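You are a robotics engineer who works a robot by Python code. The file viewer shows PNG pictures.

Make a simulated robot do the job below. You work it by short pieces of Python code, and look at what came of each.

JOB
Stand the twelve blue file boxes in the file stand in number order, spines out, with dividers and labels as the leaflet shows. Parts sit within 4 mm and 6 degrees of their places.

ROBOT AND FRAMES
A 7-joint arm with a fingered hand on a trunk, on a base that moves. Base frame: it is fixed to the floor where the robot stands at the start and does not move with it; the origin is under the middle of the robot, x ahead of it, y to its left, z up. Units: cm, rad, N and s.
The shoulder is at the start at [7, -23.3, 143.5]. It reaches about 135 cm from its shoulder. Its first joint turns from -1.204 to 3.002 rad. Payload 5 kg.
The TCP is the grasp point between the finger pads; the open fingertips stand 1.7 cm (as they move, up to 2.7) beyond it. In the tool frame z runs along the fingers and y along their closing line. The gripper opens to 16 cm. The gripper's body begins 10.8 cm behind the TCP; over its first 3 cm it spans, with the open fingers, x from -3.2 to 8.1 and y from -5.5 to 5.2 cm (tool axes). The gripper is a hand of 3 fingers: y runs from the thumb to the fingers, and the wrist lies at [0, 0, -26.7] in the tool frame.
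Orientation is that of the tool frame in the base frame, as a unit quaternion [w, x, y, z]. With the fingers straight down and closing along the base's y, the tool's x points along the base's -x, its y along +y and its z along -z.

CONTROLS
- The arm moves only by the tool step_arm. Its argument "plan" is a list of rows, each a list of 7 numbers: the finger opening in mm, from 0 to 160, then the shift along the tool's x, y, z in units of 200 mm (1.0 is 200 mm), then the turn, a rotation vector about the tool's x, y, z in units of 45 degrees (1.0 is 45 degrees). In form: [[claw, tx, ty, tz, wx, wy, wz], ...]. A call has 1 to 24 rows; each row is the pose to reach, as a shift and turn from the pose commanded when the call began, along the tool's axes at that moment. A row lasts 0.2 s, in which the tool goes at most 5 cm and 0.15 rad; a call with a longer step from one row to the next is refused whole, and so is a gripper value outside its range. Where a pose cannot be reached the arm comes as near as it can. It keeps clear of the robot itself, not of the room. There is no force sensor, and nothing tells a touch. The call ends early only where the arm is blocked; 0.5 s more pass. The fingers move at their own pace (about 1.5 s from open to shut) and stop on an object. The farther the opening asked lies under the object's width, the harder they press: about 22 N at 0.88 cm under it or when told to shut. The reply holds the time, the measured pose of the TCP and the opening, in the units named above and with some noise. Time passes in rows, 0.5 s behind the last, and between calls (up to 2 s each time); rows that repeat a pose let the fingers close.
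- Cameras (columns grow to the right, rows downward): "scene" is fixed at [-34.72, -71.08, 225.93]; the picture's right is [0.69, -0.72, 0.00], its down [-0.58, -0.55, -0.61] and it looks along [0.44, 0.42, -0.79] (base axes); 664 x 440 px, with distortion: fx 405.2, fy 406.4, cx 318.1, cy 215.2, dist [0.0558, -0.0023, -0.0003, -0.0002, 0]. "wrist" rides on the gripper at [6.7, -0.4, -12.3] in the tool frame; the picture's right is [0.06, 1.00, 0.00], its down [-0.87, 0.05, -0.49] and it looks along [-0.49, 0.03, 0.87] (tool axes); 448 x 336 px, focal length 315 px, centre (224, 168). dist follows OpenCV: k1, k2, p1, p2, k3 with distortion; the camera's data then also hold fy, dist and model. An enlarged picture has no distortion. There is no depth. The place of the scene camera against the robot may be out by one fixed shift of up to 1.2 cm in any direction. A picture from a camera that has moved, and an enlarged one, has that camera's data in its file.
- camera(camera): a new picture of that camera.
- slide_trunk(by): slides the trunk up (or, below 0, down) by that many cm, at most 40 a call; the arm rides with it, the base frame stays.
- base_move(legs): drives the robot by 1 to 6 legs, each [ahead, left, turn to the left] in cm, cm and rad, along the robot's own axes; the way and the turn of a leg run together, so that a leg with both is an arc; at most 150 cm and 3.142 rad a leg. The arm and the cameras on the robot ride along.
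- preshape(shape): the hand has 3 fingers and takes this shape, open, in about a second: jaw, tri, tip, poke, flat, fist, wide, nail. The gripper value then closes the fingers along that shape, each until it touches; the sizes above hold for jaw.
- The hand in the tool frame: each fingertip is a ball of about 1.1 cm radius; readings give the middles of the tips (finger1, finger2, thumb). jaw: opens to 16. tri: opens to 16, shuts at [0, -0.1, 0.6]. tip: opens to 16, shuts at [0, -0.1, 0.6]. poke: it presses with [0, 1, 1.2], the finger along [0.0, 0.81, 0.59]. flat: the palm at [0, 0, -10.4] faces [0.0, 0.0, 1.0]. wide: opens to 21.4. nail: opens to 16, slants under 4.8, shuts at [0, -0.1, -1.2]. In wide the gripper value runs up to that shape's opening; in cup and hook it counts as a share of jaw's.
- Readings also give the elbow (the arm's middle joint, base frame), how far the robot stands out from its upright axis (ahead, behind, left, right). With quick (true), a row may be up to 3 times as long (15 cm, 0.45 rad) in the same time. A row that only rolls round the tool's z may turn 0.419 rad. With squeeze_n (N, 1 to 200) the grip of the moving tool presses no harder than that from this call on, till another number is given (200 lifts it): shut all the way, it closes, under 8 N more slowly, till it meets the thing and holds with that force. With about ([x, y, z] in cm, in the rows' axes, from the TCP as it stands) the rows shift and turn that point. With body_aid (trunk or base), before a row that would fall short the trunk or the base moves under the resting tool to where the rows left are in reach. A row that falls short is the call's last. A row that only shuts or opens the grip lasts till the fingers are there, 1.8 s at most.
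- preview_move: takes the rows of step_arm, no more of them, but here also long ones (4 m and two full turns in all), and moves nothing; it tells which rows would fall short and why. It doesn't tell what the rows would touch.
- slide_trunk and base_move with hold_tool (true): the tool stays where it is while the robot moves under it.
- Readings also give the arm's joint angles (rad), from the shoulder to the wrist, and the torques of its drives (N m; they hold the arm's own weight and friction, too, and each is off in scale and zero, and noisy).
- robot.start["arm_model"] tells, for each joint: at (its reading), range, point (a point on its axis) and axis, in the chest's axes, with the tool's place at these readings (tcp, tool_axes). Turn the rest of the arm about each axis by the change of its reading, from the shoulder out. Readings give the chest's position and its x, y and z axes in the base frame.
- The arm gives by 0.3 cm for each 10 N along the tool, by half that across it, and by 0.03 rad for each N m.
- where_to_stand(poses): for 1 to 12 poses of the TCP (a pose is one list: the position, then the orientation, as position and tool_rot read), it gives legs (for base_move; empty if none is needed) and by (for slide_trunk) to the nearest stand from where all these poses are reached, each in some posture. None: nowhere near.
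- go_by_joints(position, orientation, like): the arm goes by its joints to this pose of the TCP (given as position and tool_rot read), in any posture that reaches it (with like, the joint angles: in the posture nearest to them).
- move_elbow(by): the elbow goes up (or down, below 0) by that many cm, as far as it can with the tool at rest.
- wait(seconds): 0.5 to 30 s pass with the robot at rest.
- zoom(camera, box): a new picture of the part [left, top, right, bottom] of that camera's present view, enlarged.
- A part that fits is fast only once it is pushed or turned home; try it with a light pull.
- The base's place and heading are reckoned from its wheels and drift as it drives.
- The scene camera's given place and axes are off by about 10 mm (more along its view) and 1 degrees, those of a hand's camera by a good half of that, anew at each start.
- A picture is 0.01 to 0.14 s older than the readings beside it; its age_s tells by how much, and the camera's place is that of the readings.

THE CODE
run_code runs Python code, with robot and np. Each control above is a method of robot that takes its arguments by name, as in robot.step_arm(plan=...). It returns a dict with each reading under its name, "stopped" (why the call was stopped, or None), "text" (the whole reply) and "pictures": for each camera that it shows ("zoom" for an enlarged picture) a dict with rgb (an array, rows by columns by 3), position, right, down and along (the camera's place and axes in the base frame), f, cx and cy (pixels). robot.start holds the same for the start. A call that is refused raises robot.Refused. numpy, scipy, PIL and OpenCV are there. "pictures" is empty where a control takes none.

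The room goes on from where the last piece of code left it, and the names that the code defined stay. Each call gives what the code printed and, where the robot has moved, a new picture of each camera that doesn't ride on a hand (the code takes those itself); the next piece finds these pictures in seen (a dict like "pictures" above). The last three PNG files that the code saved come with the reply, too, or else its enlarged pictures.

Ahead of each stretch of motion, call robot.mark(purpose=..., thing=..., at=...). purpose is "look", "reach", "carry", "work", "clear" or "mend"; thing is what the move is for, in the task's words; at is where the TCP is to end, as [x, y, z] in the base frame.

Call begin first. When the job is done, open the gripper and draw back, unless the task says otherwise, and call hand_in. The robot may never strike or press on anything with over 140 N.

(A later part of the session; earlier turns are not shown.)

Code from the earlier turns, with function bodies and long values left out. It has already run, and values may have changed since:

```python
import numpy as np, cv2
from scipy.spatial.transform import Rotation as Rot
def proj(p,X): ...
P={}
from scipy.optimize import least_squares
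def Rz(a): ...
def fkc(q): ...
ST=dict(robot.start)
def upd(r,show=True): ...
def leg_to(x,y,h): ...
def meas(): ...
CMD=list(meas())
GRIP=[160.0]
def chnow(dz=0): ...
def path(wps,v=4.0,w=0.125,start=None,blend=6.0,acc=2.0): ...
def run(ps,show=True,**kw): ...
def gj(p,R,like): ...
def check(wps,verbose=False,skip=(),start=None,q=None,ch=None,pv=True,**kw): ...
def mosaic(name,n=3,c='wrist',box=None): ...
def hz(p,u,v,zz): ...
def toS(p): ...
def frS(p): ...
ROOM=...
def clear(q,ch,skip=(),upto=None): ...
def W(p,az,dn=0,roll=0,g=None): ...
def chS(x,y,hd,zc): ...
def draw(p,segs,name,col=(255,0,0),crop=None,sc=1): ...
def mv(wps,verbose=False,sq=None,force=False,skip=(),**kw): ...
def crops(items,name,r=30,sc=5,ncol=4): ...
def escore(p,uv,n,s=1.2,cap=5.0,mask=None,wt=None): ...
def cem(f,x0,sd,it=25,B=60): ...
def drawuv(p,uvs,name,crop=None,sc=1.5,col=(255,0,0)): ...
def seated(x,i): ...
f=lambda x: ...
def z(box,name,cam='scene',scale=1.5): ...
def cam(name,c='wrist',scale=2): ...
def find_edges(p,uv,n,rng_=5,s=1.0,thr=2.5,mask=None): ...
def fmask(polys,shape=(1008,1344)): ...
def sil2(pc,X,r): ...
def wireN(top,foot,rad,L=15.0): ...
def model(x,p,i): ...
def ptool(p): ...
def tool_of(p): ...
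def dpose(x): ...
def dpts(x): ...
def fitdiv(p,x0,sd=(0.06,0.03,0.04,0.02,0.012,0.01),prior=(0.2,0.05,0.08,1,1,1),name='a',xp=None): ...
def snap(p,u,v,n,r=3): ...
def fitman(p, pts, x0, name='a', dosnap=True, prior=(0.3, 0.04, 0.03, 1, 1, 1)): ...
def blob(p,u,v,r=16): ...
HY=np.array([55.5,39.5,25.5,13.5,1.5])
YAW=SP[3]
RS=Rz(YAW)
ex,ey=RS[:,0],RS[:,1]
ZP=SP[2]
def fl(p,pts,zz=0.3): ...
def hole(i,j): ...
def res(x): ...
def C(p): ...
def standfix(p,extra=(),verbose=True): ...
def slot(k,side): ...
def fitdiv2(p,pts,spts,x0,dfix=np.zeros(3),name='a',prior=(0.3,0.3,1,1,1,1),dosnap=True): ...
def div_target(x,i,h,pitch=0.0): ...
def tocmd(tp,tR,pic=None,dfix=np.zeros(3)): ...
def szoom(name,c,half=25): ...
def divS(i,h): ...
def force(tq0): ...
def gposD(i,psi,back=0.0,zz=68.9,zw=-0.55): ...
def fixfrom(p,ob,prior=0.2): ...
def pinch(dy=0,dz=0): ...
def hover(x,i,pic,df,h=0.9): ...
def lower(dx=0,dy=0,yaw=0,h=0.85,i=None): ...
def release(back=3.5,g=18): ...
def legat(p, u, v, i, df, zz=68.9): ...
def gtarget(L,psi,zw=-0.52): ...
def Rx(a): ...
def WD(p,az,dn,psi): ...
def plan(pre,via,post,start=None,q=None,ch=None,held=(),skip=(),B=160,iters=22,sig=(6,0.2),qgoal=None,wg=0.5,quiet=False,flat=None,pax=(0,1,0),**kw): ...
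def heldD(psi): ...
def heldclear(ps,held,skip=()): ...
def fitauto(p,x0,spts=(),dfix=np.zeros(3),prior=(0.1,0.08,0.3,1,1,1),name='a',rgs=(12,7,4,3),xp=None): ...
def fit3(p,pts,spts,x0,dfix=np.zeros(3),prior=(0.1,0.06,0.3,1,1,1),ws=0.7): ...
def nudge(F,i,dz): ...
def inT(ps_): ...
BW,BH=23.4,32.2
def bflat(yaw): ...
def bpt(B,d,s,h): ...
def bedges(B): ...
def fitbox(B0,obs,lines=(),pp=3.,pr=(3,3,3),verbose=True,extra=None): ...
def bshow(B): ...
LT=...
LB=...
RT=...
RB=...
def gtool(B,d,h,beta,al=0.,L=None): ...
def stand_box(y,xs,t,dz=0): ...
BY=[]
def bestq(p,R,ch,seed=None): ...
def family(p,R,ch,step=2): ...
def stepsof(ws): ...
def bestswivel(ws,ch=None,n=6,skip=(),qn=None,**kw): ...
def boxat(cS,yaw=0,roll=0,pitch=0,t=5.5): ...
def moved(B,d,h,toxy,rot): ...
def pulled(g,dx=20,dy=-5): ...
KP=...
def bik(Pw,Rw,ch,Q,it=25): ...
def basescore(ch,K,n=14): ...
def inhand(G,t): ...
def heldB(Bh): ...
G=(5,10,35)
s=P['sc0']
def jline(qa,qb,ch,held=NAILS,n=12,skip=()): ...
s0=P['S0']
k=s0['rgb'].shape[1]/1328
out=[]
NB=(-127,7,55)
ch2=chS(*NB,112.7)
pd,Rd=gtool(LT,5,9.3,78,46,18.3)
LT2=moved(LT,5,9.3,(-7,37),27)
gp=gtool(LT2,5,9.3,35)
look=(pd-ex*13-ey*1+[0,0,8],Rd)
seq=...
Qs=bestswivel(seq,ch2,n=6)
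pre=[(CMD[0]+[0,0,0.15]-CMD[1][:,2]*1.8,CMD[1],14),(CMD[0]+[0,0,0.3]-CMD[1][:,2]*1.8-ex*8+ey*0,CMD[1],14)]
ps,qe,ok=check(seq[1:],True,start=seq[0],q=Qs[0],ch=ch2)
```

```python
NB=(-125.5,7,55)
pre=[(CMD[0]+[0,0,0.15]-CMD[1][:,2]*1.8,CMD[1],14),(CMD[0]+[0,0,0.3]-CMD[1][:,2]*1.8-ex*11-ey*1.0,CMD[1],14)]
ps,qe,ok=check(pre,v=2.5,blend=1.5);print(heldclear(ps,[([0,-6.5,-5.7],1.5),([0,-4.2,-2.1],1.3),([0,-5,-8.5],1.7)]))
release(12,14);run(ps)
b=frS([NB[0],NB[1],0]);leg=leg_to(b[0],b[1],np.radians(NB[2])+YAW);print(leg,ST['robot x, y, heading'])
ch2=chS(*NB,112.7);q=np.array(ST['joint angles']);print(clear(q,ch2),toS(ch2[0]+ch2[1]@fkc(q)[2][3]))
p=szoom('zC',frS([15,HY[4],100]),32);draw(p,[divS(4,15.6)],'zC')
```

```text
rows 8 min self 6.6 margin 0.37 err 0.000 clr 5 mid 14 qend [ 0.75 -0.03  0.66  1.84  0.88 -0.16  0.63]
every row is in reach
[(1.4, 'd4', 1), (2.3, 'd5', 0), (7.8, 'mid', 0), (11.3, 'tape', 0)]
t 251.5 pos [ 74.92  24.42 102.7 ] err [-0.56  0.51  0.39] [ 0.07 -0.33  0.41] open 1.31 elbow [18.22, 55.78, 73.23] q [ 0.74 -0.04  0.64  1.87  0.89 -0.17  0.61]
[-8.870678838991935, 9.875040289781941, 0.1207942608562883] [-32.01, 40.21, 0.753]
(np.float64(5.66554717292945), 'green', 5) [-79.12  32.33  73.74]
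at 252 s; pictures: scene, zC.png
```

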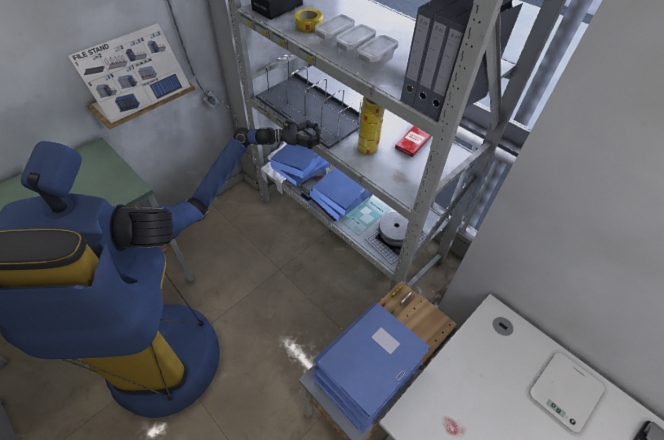

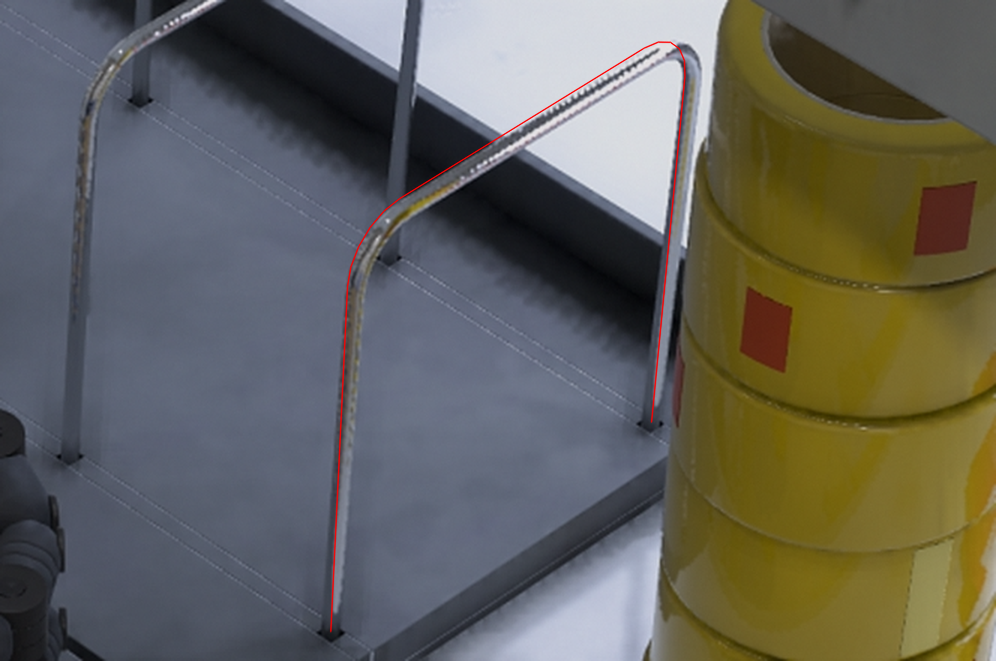

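```python
robot.mark(purpose='reach',thing='file box on the lower shelf',at=list(map(float,pd)))
p0,R0=meas()
r=upd(robot.base_move(legs=[leg]));p1,R1=meas();dR=R1@R0.T;CMD[:]=[p1+dR@(CMD[0]-p0),dR@CMD[1]];print(ST['robot x, y, heading'],ST['chest position'])
r=upd(robot.preshape(shape='jaw'));GRIP[0]=160.;print(ST['fingertips'])
m=mosaic('m46')
```

```text
t 253.2 pos [62.77, 37.51, 102.72] open 1.31 elbow [2.8, 62.04, 73.31] q [ 0.74 -0.04  0.64  1.87  0.89 -0.16  0.61] stop None
[-45.18, 41.24, 0.865] [-44.8, 40.88, 112.58]
t 254.1 pos [62.88, 37.45, 102.64] open 14.86 elbow [2.8, 62.04, 73.31] q [ 0.74 -0.04  0.64  1.87  0.89 -0.16  0.61] stop None
[[1.53, 8.33, 0.77], [-1.57, 8.47, 0.8], [-0.07, -8.87, 0.6]]
at 254 s; pictures: scene, m46.png
```

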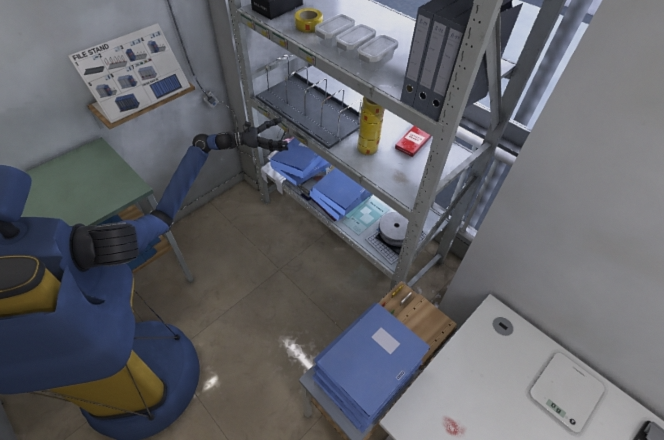

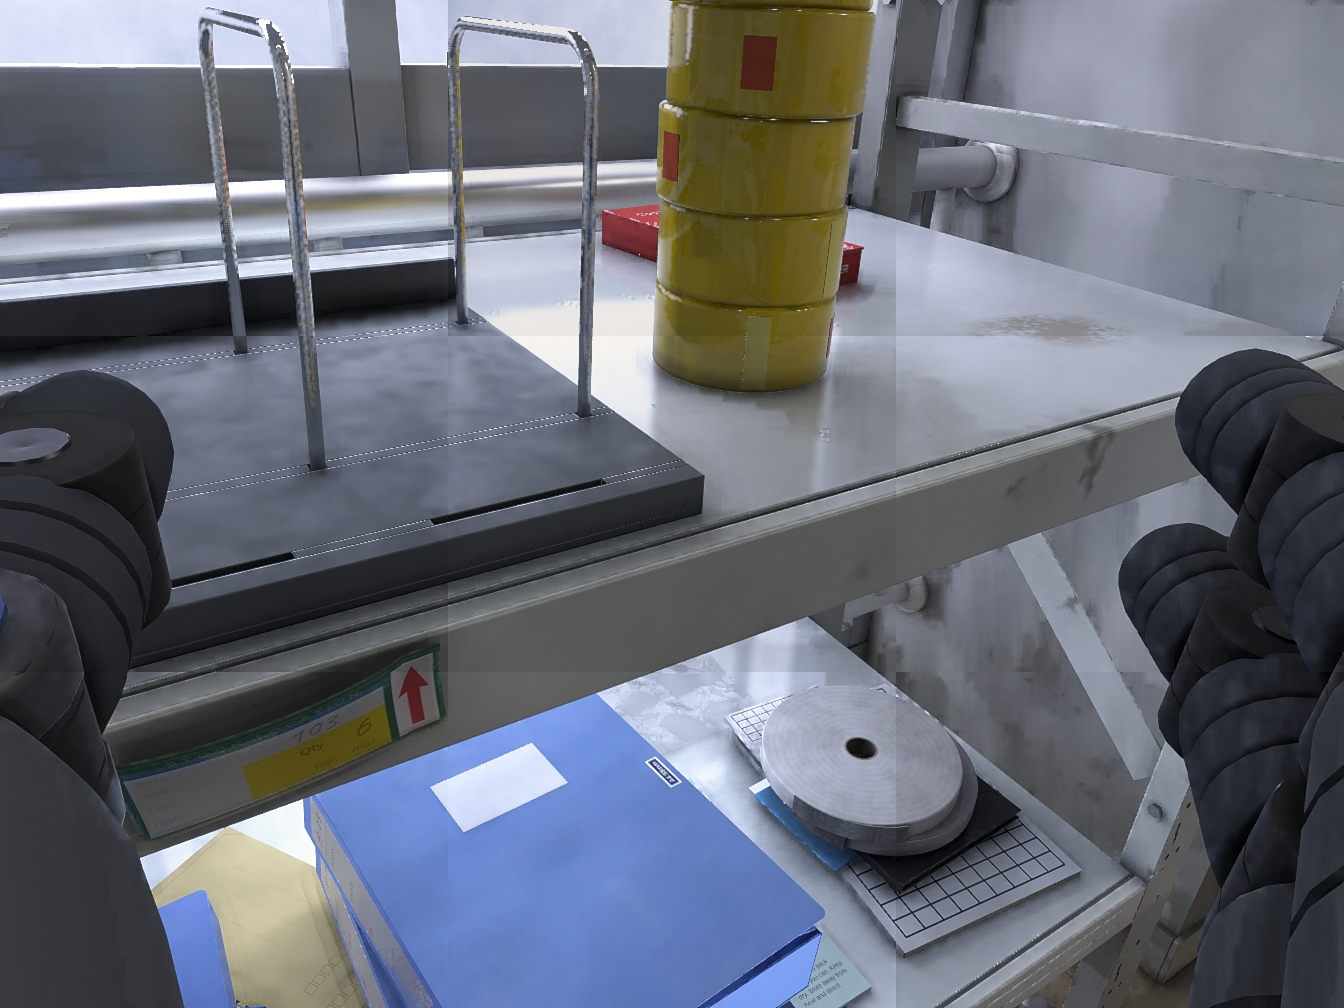

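```python
n=z([85,258,145,303],'n1','wrist',2.5)
m=P['m46']
pts=[hole(3,0),hole(4,0),hole(3,1),hole(4,1),slot(3,1),slot(3,-1),slot(2,-1)]
print(proj(C(m),pts))
crops([(m,317,466),(m,584,414),(m,240,352),(m,462,321),(m,432,521),(m,603,481),(m,293,555),(m,703,477)],'a',r=25,sc=6)
```

```text
[[312.2  465.14]
 [579.92 412.58]
 [234.31 349.02]
 [457.11 319.69]
 [428.33 521.89]
 [601.62 480.37]
 [288.69 555.35]]
at 254 s; pictures: n1.png, a.png
```

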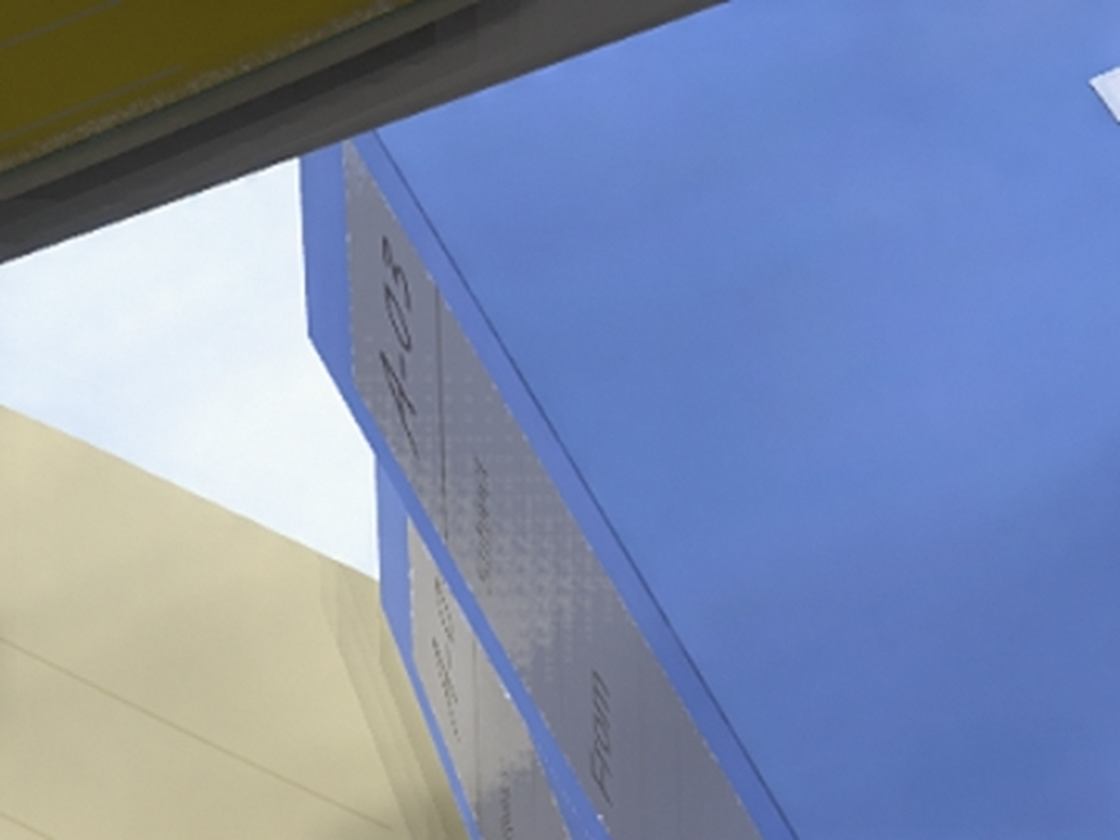

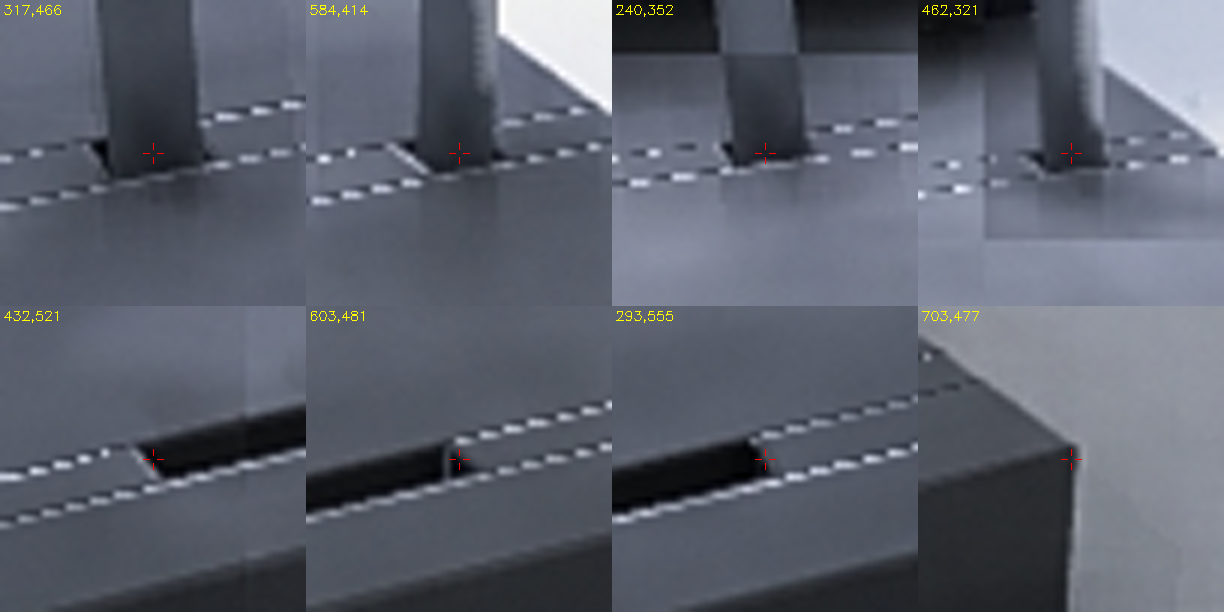

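```python
ob=[(hole(3,0),316.5,465),(hole(4,0),583,413.5),(hole(3,1),239.3,351.2),(hole(4,1),461.5,321.4),(slot(3,1),430.7,521.3),(slot(3,-1),603.7,481),(slot(2,-1),293,555.2)]
def res(x):
    q=C(m);q['position']=q['position']+x[:3];Rr=Rot.from_rotvec(x[3:]).as_matrix()
    for k in('right','down','along'):q[k]=Rr@q[k]
    return np.concatenate([proj(q,X)[0]-[u,v] for X,u,v in ob]+[x[:3]/0.5,x[3:]/0.006])
o=least_squares(res,np.zeros(6));print(RS.T@o.x[:3],np.degrees(RS.T@o.x[3:]),o.fun[:-6].round(1))
df=fixfrom(m,ob)
print('plate corner',toS(hz(C(m),703.5,474.7,ZP-df[2])+df))
crops([(m,315,795),(m,307,831),(m,824,916),(m,820,932),(m,810,985),(m,598,695),(m,205,891),(m,420,995)],'a',r=25,sc=6)
look=(pd-ex*16-ey*1+[0,0,8],Rd)
seq=[look,(pd-ex*3+[0,0,3],Rd),(pd,Rd),gtool(LT2,5,9.3,70,42,17),gp,(gp[0]+[0,0,2],gp[1]),(gp[0]-ex*8-ey*2+[0,0,3],Rz(0.12)@gp[1]),W([-26,31,64],12,-8,-80),W([-30,37,82],12,-20,-50),gtool(stand_box(BY[0],-24,5.5,2),*G),gtool(stand_box(BY[0],-4,5.5),*G)]
Qs=bestswivel(seq,n=4)
OPENH=[([x_,9,0.6],1.2) for x_ in(-1.5,1.5)]+[([0,-9,0.6],1.2),([0,6,-5],3),([0,-6,-5],2),([0,0,-13],5.8),([6.7,0,-14],2)]
jline(np.array(ST['joint angles']),Qs[0],chnow(),OPENH)
```

```text
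[-0.22 -0.    0.  ] [ 0.04 -0.19  0.27] [-0.1  0.6 -0.3  0.   0.3 -0.6 -0.5  0.1  0.7  0.5  0.2 -0.3 -0.3 -0.4]
fix [-0.12  0.18  0.12] [-0.   0.7 -0.8 -0.2 -1.3 -1.2 -2.1 -0.7  1.5  0.8  0.4 -0.2  0.9  0.1]
plate corner [ 0.25 -0.08 91.97]
cost 3.4 [ 0.42  0.5  -0.08  1.42  0.41 -1.43  0.41] m 0.34 self 11.6 clr 4.8 err 0.1 end [ 0.9   0.38 -0.15  0.76  0.86  0.29  1.77]
cost 4.1 [ 0.45  0.43 -0.06  1.38  0.74 -1.39  0.05] m 0.48 self 7.4 clr 1.7 err 0.1 end [0.88 0.26 0.22 0.85 0.56 0.46 1.45]
cost 6.4 [ 0.41  0.55 -0.08  1.43  0.05 -1.44  0.76] m 0.02 self 13.6 clr 6.1 err 0.1 end [ 0.97  0.49 -0.6   0.66  1.07  0.01  2.06]
cost 11.3 [ 0.5   0.33  0.03  1.34  1.01 -1.29 -0.32] m 0.35 self 3.7 clr -1.2 err 0.1 end [0.89 0.17 0.46 0.89 0.3  0.53 1.2 ]
   [-18.  13. 103.] self 6.4 clr 5 green 5 (14.4, 'mid', 0)
   [-15.  19. 104.] self 6.9 clr 7 green 8 (13.0, 'mid', 0)
   [-13.  24. 104.] self 7.5 clr 8 green 8 (11.2, 'mid', 0)
   [-11.  30. 102.] self 8.1 clr 9 green 8 (9.1, 'mid', 0)
   [-10.  35. 100.] self 8.7 clr 9 mid 18 (7.2, 'mid', 0)
   [-10.  39.  96.] self 9.3 clr 7 mid 18 (6.2, 'mid', 0)
   [-10.  43.  91.] self 10.0 clr 6 mid 18 (4.9, 'mid', 0)
   [-11.  45.  85.] self 10.8 clr 7 mid 18 (3.5, 'mid', 0)
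   [-12.  46.  79.] self 11.5 clr 9 mid 18 (3.8, 'mid', 0)
   [-14.  46.  72.] self 12.3 clr 13 mid 17 (5.7, 'mid', 0)
   [-16.  44.  66.] self 13.1 clr 11 pileL 18 (10.7, 'pileL', 0)
   [-18.  40.  60.] self 13.9 clr 11 pileL 18 (7.1, 'pileL', 0)
at 254 s; pictures: a.png
```

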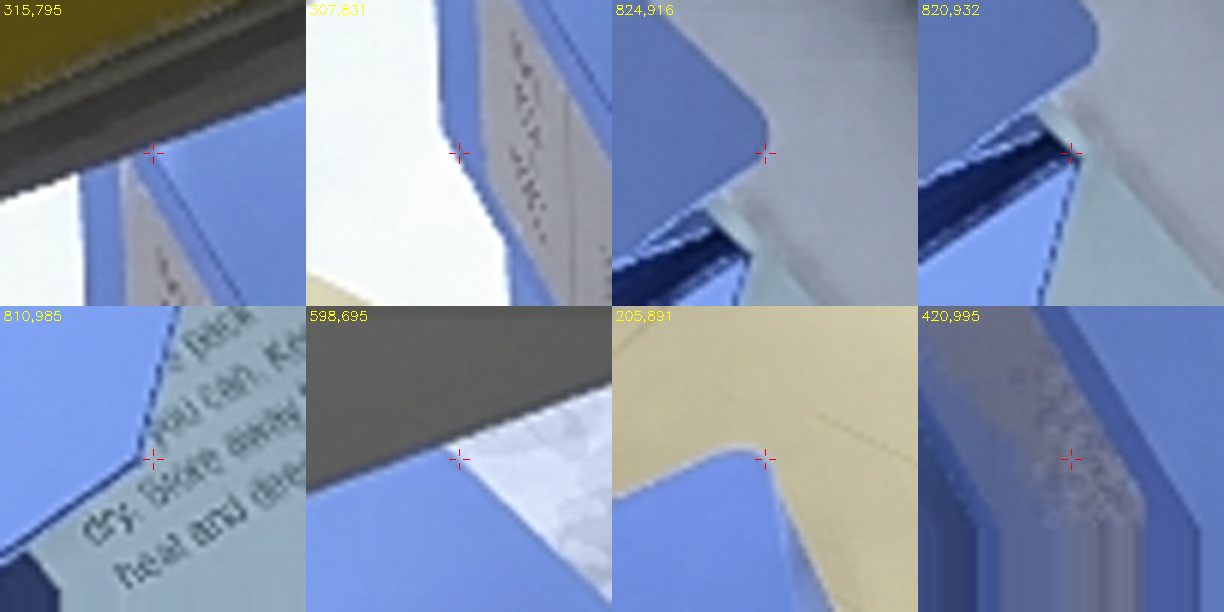

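```python
b=P['lowB']
obs=[(b,(0,-1,0),160.5,241.5),(b,(0,1,0),154.5,293),(b,(BW,-1,0),457,456),(b,(BW,1,0),444.5,508),(m,(BW,-1,0),821.5,932.5),(m,(BW,1,0),808,985.5),(m,(0,1,BH),304,826.5)]
RT=fitbox(RT,obs,[(b,(0,-1,0),(0,-1,BH),360,68)],pp=10,pr=(5,5,20))
look=(pd-ex*19-ey*2+[0,0,8],Rd);seq[0]=look
Qs=bestswivel(seq,n=3);jline(np.array(ST['joint angles']),Qs[0],chnow(),OPENH,n=9)
```

```text
res [ 1.4 -0.5 -0.4  2.2 -2.   1.  -3.3  0.6  1.1 -4.4 -1.1  0.1 -3.9 -1.5 -3. ] sd [0.05 0.04 0.09] [0.24 0.19 0.12]
  flat: spine corner (cover) [-1.72  9.78 57.07] open corner [  0.71 -13.32  54.27] centre [15.43  0.27 52.71] yaw 6.1 rise d/h -6.9 -0.8
cost 3.4 [ 0.36  0.54 -0.09  1.51  0.24 -1.48  0.61] m 0.17 self 12.7 clr 5.4 err 0.1 end [ 0.93  0.44 -0.38  0.7   0.99  0.15  1.93]
cost 3.5 [ 0.38  0.5  -0.11  1.49  0.6  -1.46  0.27] m 0.42 self 9.5 clr 4.1 err 0.1 end [0.88 0.32 0.03 0.81 0.72 0.39 1.61]
cost 6.1 [ 0.42  0.43 -0.09  1.45  0.93 -1.42 -0.09] m 0.44 self 5.6 clr 0.2 err 0.1 end [0.88 0.21 0.34 0.87 0.43 0.5  1.33]
   [-18.  13. 103.] self 6.4 clr 5 green 5 (14.4, 'mid', 0)
   [-14.  21. 105.] self 7.1 clr 8 green 8 (13.2, 'mid', 0)
   [-12.  28. 104.] self 8.0 clr 9 green 8 (11.1, 'mid', 0)
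   [-11.  36. 101.] self 8.9 clr 10 mid 18 (8.7, 'mid', 0)
   [-11.  42.  95.] self 9.9 clr 8 mid 18 (7.1, 'mid', 0)
   [-13.  46.  87.] self 11.0 clr 9 mid 18 (5.1, 'mid', 0)
   [-15.  47.  78.] self 12.1 clr 12 mid 18 (6.0, 'mid', 0)
   [-18.  44.  68.] self 13.3 clr 14 pileL 18 (11.0, 'mid', 0)
   [-21.  39.  60.] self 14.5 clr 14 pileL 18 (9.4, 'pileL', 0)
at 254 s; pictures: none, as the robot has not moved
```

```python
like=0.65*Qs[0]+0.35*Qs[1]
gj(*look,like)
m=mosaic('m47');print(ST['fingertips'],ST['chest position'])
```

```text
t 257.9 pos [62.09, 63.62, 59.6] open 15.92 elbow [12.01, 28.29, 68.77] q [ 0.36  0.54 -0.12  1.53  0.39 -1.49  0.48] stop None
[[1.42, 8.97, 0.63], [-1.5, 9.11, 0.54], [0.08, -9.27, 0.44]] [-44.79, 40.66, 112.58]
at 258 s; pictures: scene, m47.png
```

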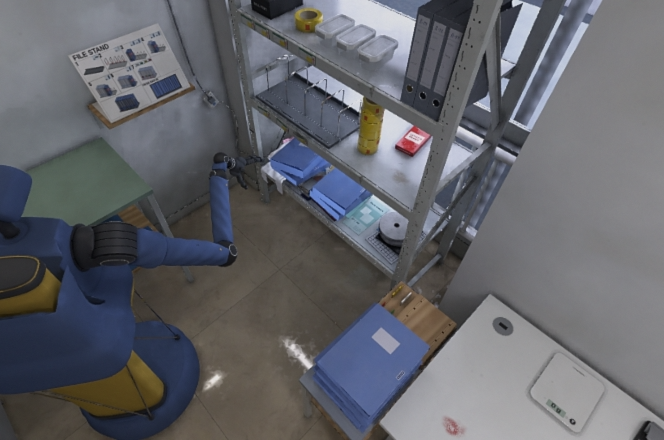

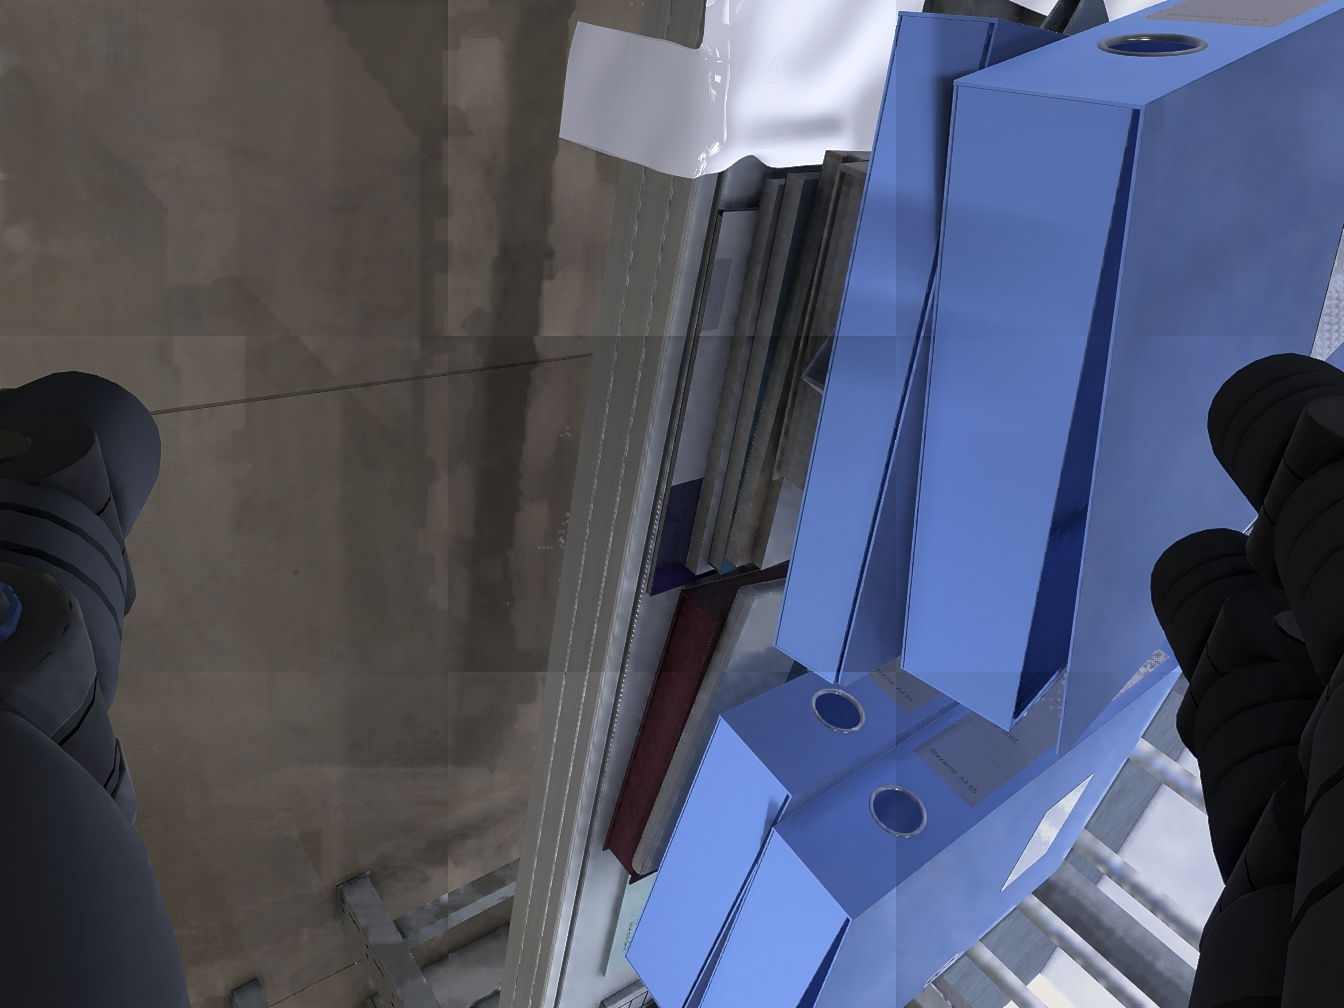

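```python
m=P['m47']
crops([(m,953,81),(m,1146,106),(m,901,668),(m,1010,731),(m,899,12+14),(m,997,19+7),(m,776,647),(m,838,685),(m,722,716),(m,790,795),(m,626,958),(m,775,829),(m,853,919),(m,1059,757),(m,1310,14+12),(m,1064,668)],'a',r=25,sc=5)
```

```text
at 258 s; pictures: a.png
```

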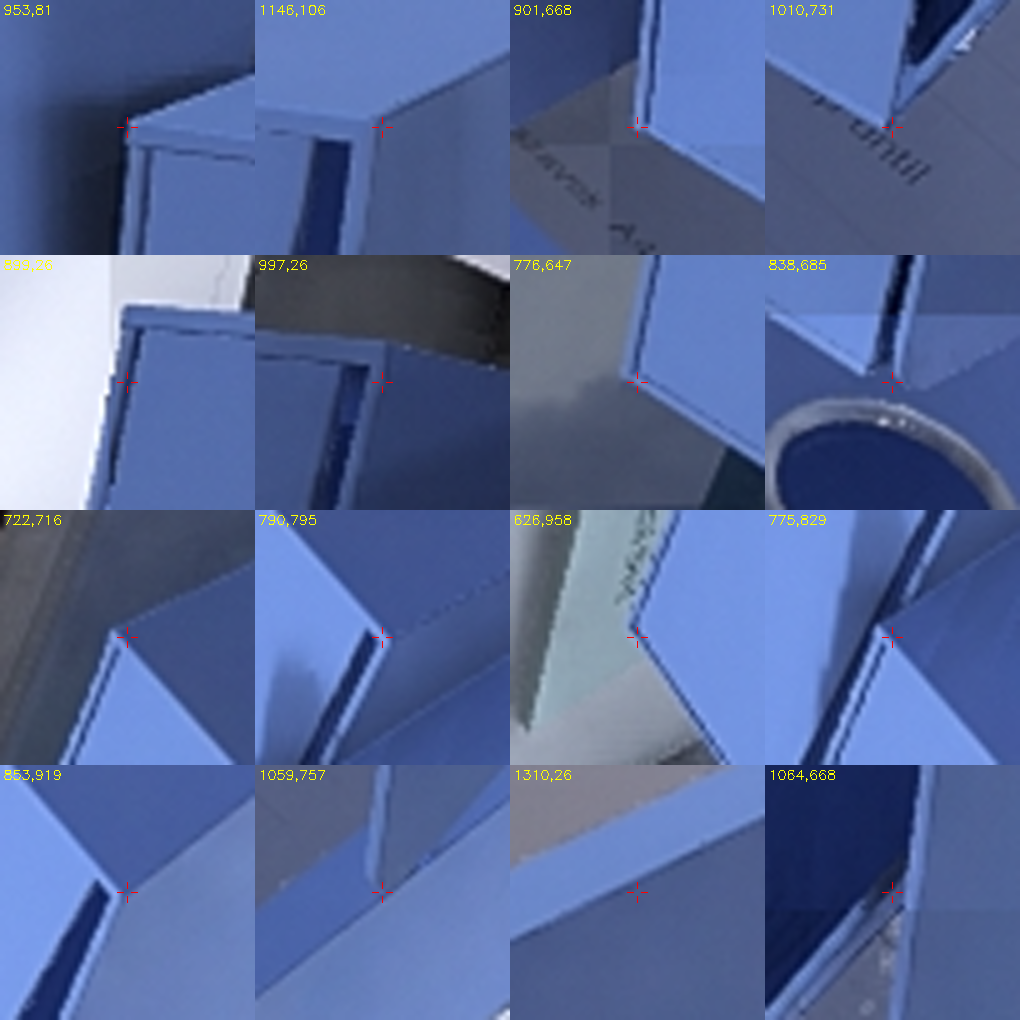

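```python
a=P['lowA'];b=P['lowB'];m6=P['m46']
def fitall(v=False):
    A=fitbox(LT,[(a,(0,-1,0),147.5,338),(a,(0,1,0),156,409.5),(a,(BW,-0.92,0),476,459),(a,(BW,1,0),479,532),(m,(0,1,0),953,80.4),(m,(0,-1,0),1144.6,104.4),(m,(BW,1,0),900.4,667.6),(m,(BW,-0.92,0),1009.4,731)],[(a,(0,-1,0),(0,-1,BH),392,128),(m,(0,-1,0),(0,-1,BH),1310,22)],pp=10,pr=(5,5,20),verbose=v)
    B=fitbox(LB,[(a,(0,1,0),166.5,431),(a,(BW,-1,0),409,560),(a,(BW,1,0),413,607),(m,(0,1,0),898.4,11),(m,(0,-1,0),997.4,17.6),(m,(BW,1,0),773,645.6),(m,(BW,-1,0),839,686)],[(a,(BW,-1,0),(BW,-1,BH),728,375)],pp=10,pr=(5,5,20),verbose=v)
    Cc=fitbox(RT,[(b,(0,-1,0),160.5,241.5),(b,(0,1,0),154.5,293),(b,(BW,-0.92,0),457,456),(b,(BW,1,0),444.5,508),(m6,(BW,-0.92,0),821.5,932.5),(m6,(BW,1,0),808,985.5),(m6,(0,1,BH),304,826.5),(m,(0,1,0),772,826.4),(m,(0,-1,0),852.4,919.4)],[(b,(0,-1,0),(0,-1,BH),360,68)],pp=10,pr=(5,5,20),verbose=v)
    D=fitbox(RB,[(b,(0,-1,0),136.5,270.5),(b,(0,1,0),131,323),(b,(BW,-0.92,0),401.5,503),(b,(BW,1,0),391,552),(m,(0,1,0),718.6,714.6),(m,(0,-1,0),792,795.4),(m,(BW,1,0),624,956)],[(m,(0,1,0),(0,1,BH),747,701)],pp=10,pr=(5,5,20),verbose=v)
    return A,B,Cc,D
for BW in (23.3,23.6,23.9):
    print('BW',BW);fitall(True)
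```

```text
BW 23.3
res [ 1.  -0.2  2.6  1.8 -5.8 -0.5 -3.6 -2.  -1.3  1.5  0.8  2.3 -0.8 -4.2  2.  -1.4 -0.8 -1.5] sd [0.04 0.01 0.03] [0.09 0.2  0.1 ]
  flat: spine corner (cover) [-4.32 44.6  56.13] open corner [ 1.53 22.17 58.39] centre [13.95 36.96 52.97] yaw 14.1 rise d/h 5.6 -5.6
res [ 0.5  1.7 -2.4 -2.5 -3.2 -3.  -2.2  1.4  2.   3.7 -1.4 -3.6  0.3 -1.4  0.6] sd [0.06 0.02 0.05] [0.14 0.24 0.16]
  flat: spine corner (cover) [-3.12 45.62 50.51] open corner [-3.4  22.48 53.19] centre [12.63 33.5  48.77] yaw -1.3 rise d/h 6.6 -4.8
res [ 2.8 -1.4  2.3  1.9 -4.6 -0.9 -4.1 -2.6 -3.8 -1.7 -4.3 -0.3 -2.  -2.4 -3.   1.9 -2.2  2.6 -6. ] sd [0.03 0.02 0.03] [0.15 0.16 0.09]
  flat: spine corner (cover) [-1.35 10.05 56.67] open corner [  0.82 -13.03  54.3 ] centre [15.69  0.32 52.53] yaw 5.5 rise d/h -5.8 -0.8
res [ 3.7  0.1  3.9  0.7 -2.8 -3.6 -2.4 -3.9 -2.   1.2 -1.7  2.  -2.3 -2.8  0.1] sd [0.04 0.03 0.03] [0.15 0.52 0.16]
  flat: spine corner (cover) [-0.96 12.71 51.41] open corner [ -0.91 -10.49  49.22] centre [15.11  1.42 47.29] yaw 0.2 rise d/h -5.4 -1.0
BW 23.6
res [ 0.3 -0.4  1.7  1.6 -1.4  0.8  0.4 -0.7 -1.2 -0.4  1.4  0.6 -1.1 -1.5  1.1  1.1  0.3  0.4] sd [0.04 0.01 0.03] [0.08 0.2  0.1 ]
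  flat: spine corner (cover) [-4.34 44.64 56.14] open corner [ 1.67 21.93 58.37] centre [13.99 36.92 52.92] yaw 14.3 rise d/h 5.4 -5.7
res [ 1.1  1.3  1.  -0.7  0.6 -1.4 -1.5 -1.5  1.8  0.3 -1.4 -0.7 -0.6  1.7  0.3] sd [0.06 0.02 0.05] [0.14 0.25 0.16]
  flat: spine corner (cover) [-3.05 45.7  50.43] open corner [-3.33 22.26 53.15] centre [12.73 33.45 48.86] yaw -1.2 rise d/h 6.6 -4.3
res [ 1.1 -2.7  0.7  0.8 -3.   0.9 -2.5 -0.7 -1.6 -2.4 -2.1 -1.  -2.9 -1.8 -2.4  0.6 -1.3  1.3 -4.7] sd [0.03 0.02 0.03] [0.15 0.16 0.09]
  flat: spine corner (cover) [-1.37 10.18 56.69] open corner [  0.78 -13.2   54.31] centre [15.67  0.27 52.53] yaw 5.4 rise d/h -5.8 -0.8
res [ 1.6 -0.9  2.2 -0.6 -1.1 -1.9 -0.3 -2.5 -1.4  0.2 -1.4  1.5 -2.5 -1.   0.4] sd [0.04 0.03 0.03] [0.14 0.52 0.16]
  flat: spine corner (cover) [-1.02 12.83 51.46] open corner [ -0.94 -10.67  49.23] centre [15.08  1.41 47.43] yaw 0.3 rise d/h -5.4 -0.6
BW 23.9
res [-0.5 -0.7  0.6  1.4  3.   2.1  4.5  0.6 -1.2 -2.3  2.  -1.  -1.5  1.1  0.2  3.6  1.4  2.2] sd [0.04 0.01 0.03] [0.08 0.2  0.1 ]
  flat: spine corner (cover) [-4.37 44.68 56.15] open corner [ 1.8  21.7  58.34] centre [14.02 36.88 52.87] yaw 14.5 rise d/h 5.2 -5.9
res [ 1.8  0.9  4.4  1.   4.4  0.1 -0.9 -4.3  1.6 -3.  -1.5  2.1 -1.5  4.7 -0. ] sd [0.06 0.02 0.05] [0.14 0.25 0.16]
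  flat: spine corner (cover) [-2.97 45.78 50.34] open corner [-3.27 22.04 53.12] centre [12.83 33.39 48.95] yaw -1.1 rise d/h 6.7 -3.7
res [-0.6 -3.9 -1.  -0.4 -1.4  2.8 -1.   1.2  0.7 -3.2  0.2 -1.8 -3.8 -1.3 -1.8 -0.7 -0.4  0.  -3.3] sd [0.03 0.02 0.03] [0.15 0.16 0.09]
  flat: spine corner (cover) [-1.39 10.32 56.71] open corner [  0.75 -13.37  54.31] centre [15.64  0.22 52.53] yaw 5.3 rise d/h -5.8 -0.9
res [-0.5 -1.9  0.6 -1.8  0.7 -0.2  1.8 -1.1 -0.8 -0.8 -1.   0.9 -2.8  0.7  0.8] sd [0.04 0.03 0.03] [0.14 0.52 0.16]
  flat: spine corner (cover) [-1.09 12.95 51.5 ] open corner [ -0.97 -10.84  49.25] centre [15.05  1.4  47.56] yaw 0.3 rise d/h -5.4 -0.3
at 258 s; pictures: none, as the robot has not moved
```

```python
BW=23.65;LT,LB,RT,RB=fitall()
def press(B,d,h,beta,al,L,dep):
    p,R=gtool(B,d,h,beta,al,L);return p+B[1][:,1]*dep,R
tgt=press(LT,5,9.3,80,46,18.2,0.35);tp,tR=tocmd(*tgt,m);print(toS(tp),'thumb',toS(tgt[0]+tgt[1]@[0,-9.2,0.5]),'cmd-meas',CMD[0]-tool_of(m)[0])
n_=-LT[1][:,1]
wp=[(tp-ex*3+[0,0,4.5],tR),(tp+n_*1.8,tR),(tp,tR)]
robot.mark(purpose='reach',thing='top file box of the left pile',at=list(map(float,tgt[0])))
ps,qe,ok=check(wp[:2],v=3,blend=3)
if ok:
    ps=ps+path(wp[2:],v=0.7,start=wp[1]);run(ps);print(ST['fingertips'],ST['joint torques'])
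    m=mosaic('m48');s=z([240,125,340,191],'zA')
```

```text
[-1.3  41.05 51.17] thumb [-8.13 39.75 44.99] cmd-meas [0.1  0.04 0.01]
rows 9 min self 13.8 margin 0.55 err 0.000 clr 7 pileL 14 qend [ 0.71  0.47 -0.02  0.79  0.2  -1.03  0.42]
every row is in reach
t 261.0 pos [81.5  63.72 51.01] err [ 0.1  -0.07 -0.16] [-0.02 -0.44  0.35] open 15.95 elbow [18.69, 40.8, 75.89] q [ 0.68  0.47 -0.02  0.82  0.22 -1.02  0.42]
[[1.53, 9.06, 0.59], [-1.53, 9.23, 0.56], [0.08, -9.27, 0.44]] [46.27, 21.23, 4.83, 14.43, 0.87, 0.52, -0.21]
at 261 s; pictures: scene, m48.png, zA.png
```

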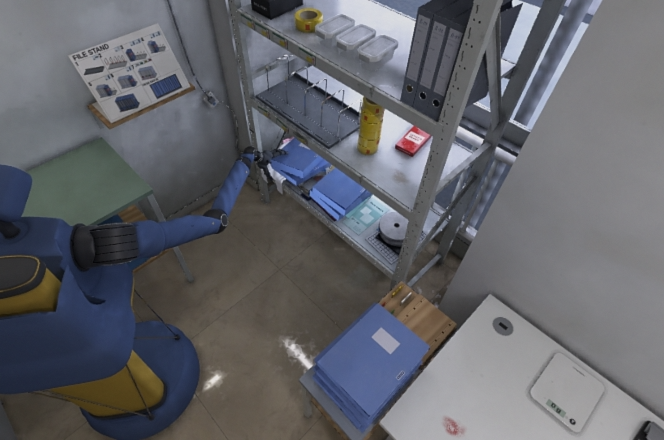

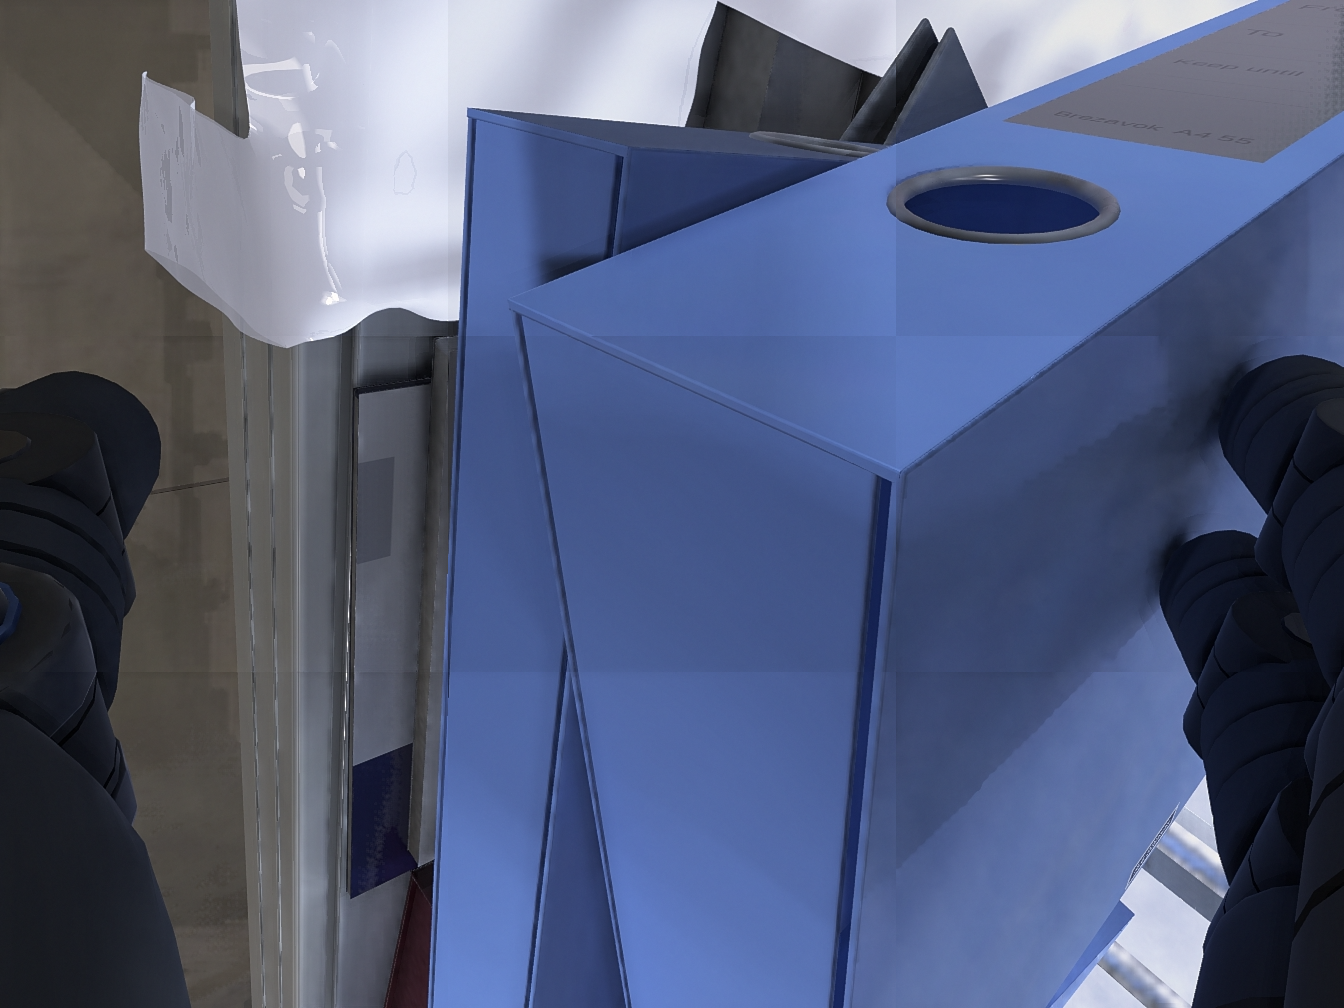

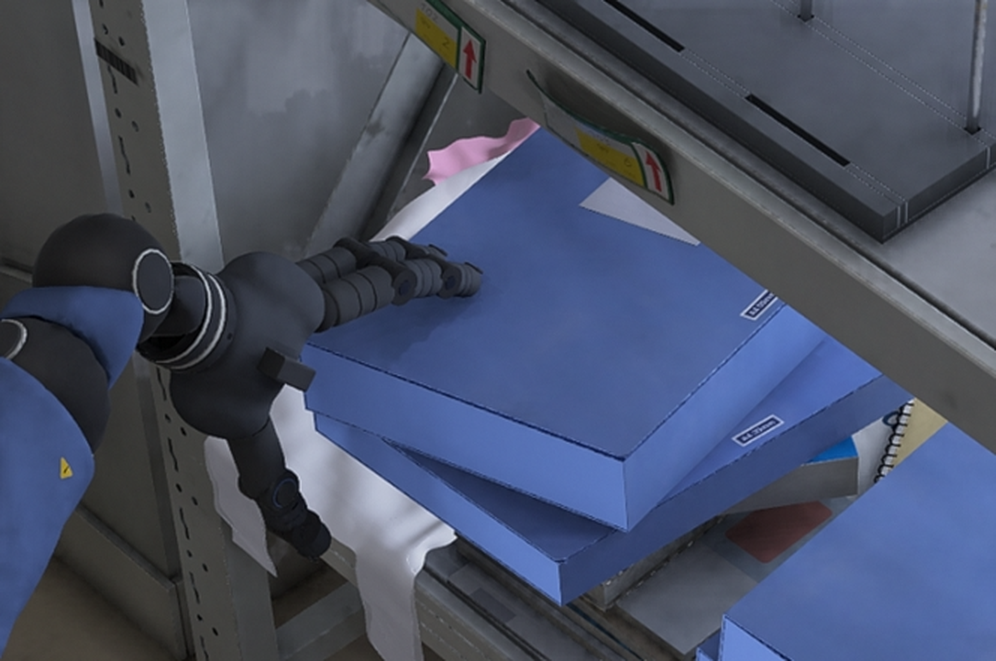

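```python
m=P['m48'];s=P['zA']
LT_=fitbox(LT,[(m,(0,1,0),508.5,302),(m,(0,-1,0),902.5,471.5)],[(m,(0,-1,0),(0,-1,BH),1340,155),(m,(0,1,0),(0,1,BH),1260,0),(m,(0,1,0),(BW,1,0),622,1000),(m,(0,-1,0),(BW,-1,0),853,1000)],pp=1,pr=(2,2,2))
p,R=tool_of(m)
for B in(LT,LT_):print([(B[1].T@(p+R@np.array(t)-B[0])+[0,2.75,0]).round(2) for t in ST['fingertips'][:2]])
```

```text
res [-1.6  0.5  1.6 -0.2  0.4 -1.2  2.5 -2.4] sd [0.02 0.01 0.02] [0.11 0.12 0.08]
  flat: spine corner (cover) [-4.06 44.72 55.95] open corner [ 1.73 21.93 58.51] centre [14.22 36.75 52.96] yaw 13.6 rise d/h 6.2 -5.5
[array([ 3.47, -0.83,  9.51]), array([ 6.5 , -0.97,  9.08])]
[array([ 3.38, -0.92,  9.24]), array([ 6.42, -1.02,  8.84])]
at 261 s; pictures: none, as the robot has not moved
```

```python
def dragwps(B,d,h,toxy,rot,n=4,rise=0.):
    """the hand goes along with box B as it slides"""
    c=toS(bpt(B,d,0,h))[:2];out=[]
    for u in np.linspace(0,1,n+1)[1:]:
        B2=moved(B,d,h,c+(np.array(toxy)-c)*u,rot*u);Rr=B2[1]@B[1].T
        out.append((B2[0]+Rr@(CMD[0]-B[0])+[0,0,rise*u],Rr@CMD[1]))
    return out
wp=dragwps(LT,5,9.3,(-7,37.5),25)
robot.mark(purpose='work',thing='top file box of the left pile: draw it out over the edge',at=list(map(float,wp[-1][0])))
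mv(wp,v=1.5,w=0.06,blend=2);print(ST['fingertips'])
m=mosaic('m49');s=z([240,125,340,191],'zA')
```

```text
rows 12 min self 11.6 margin 0.76 err 0.000 clr 6 pileL 14 qend [ 0.35  0.36  0.49  1.35 -0.35 -1.15  0.25]
every row is in reach
t 264.0 pos [68.89 57.69 52.91] err [-0.11 -0.01  0.03] [-0.15  0.04 -0.04] open 15.92 elbow [6.71, 33.29, 64.81] q [ 0.35  0.36  0.47  1.38 -0.37 -1.17  0.28]
[[1.51, 9.13, 0.62], [-1.49, 8.99, 0.63], [0.08, -9.27, 0.44]]
at 264 s; pictures: scene, m49.png, zA.png
```

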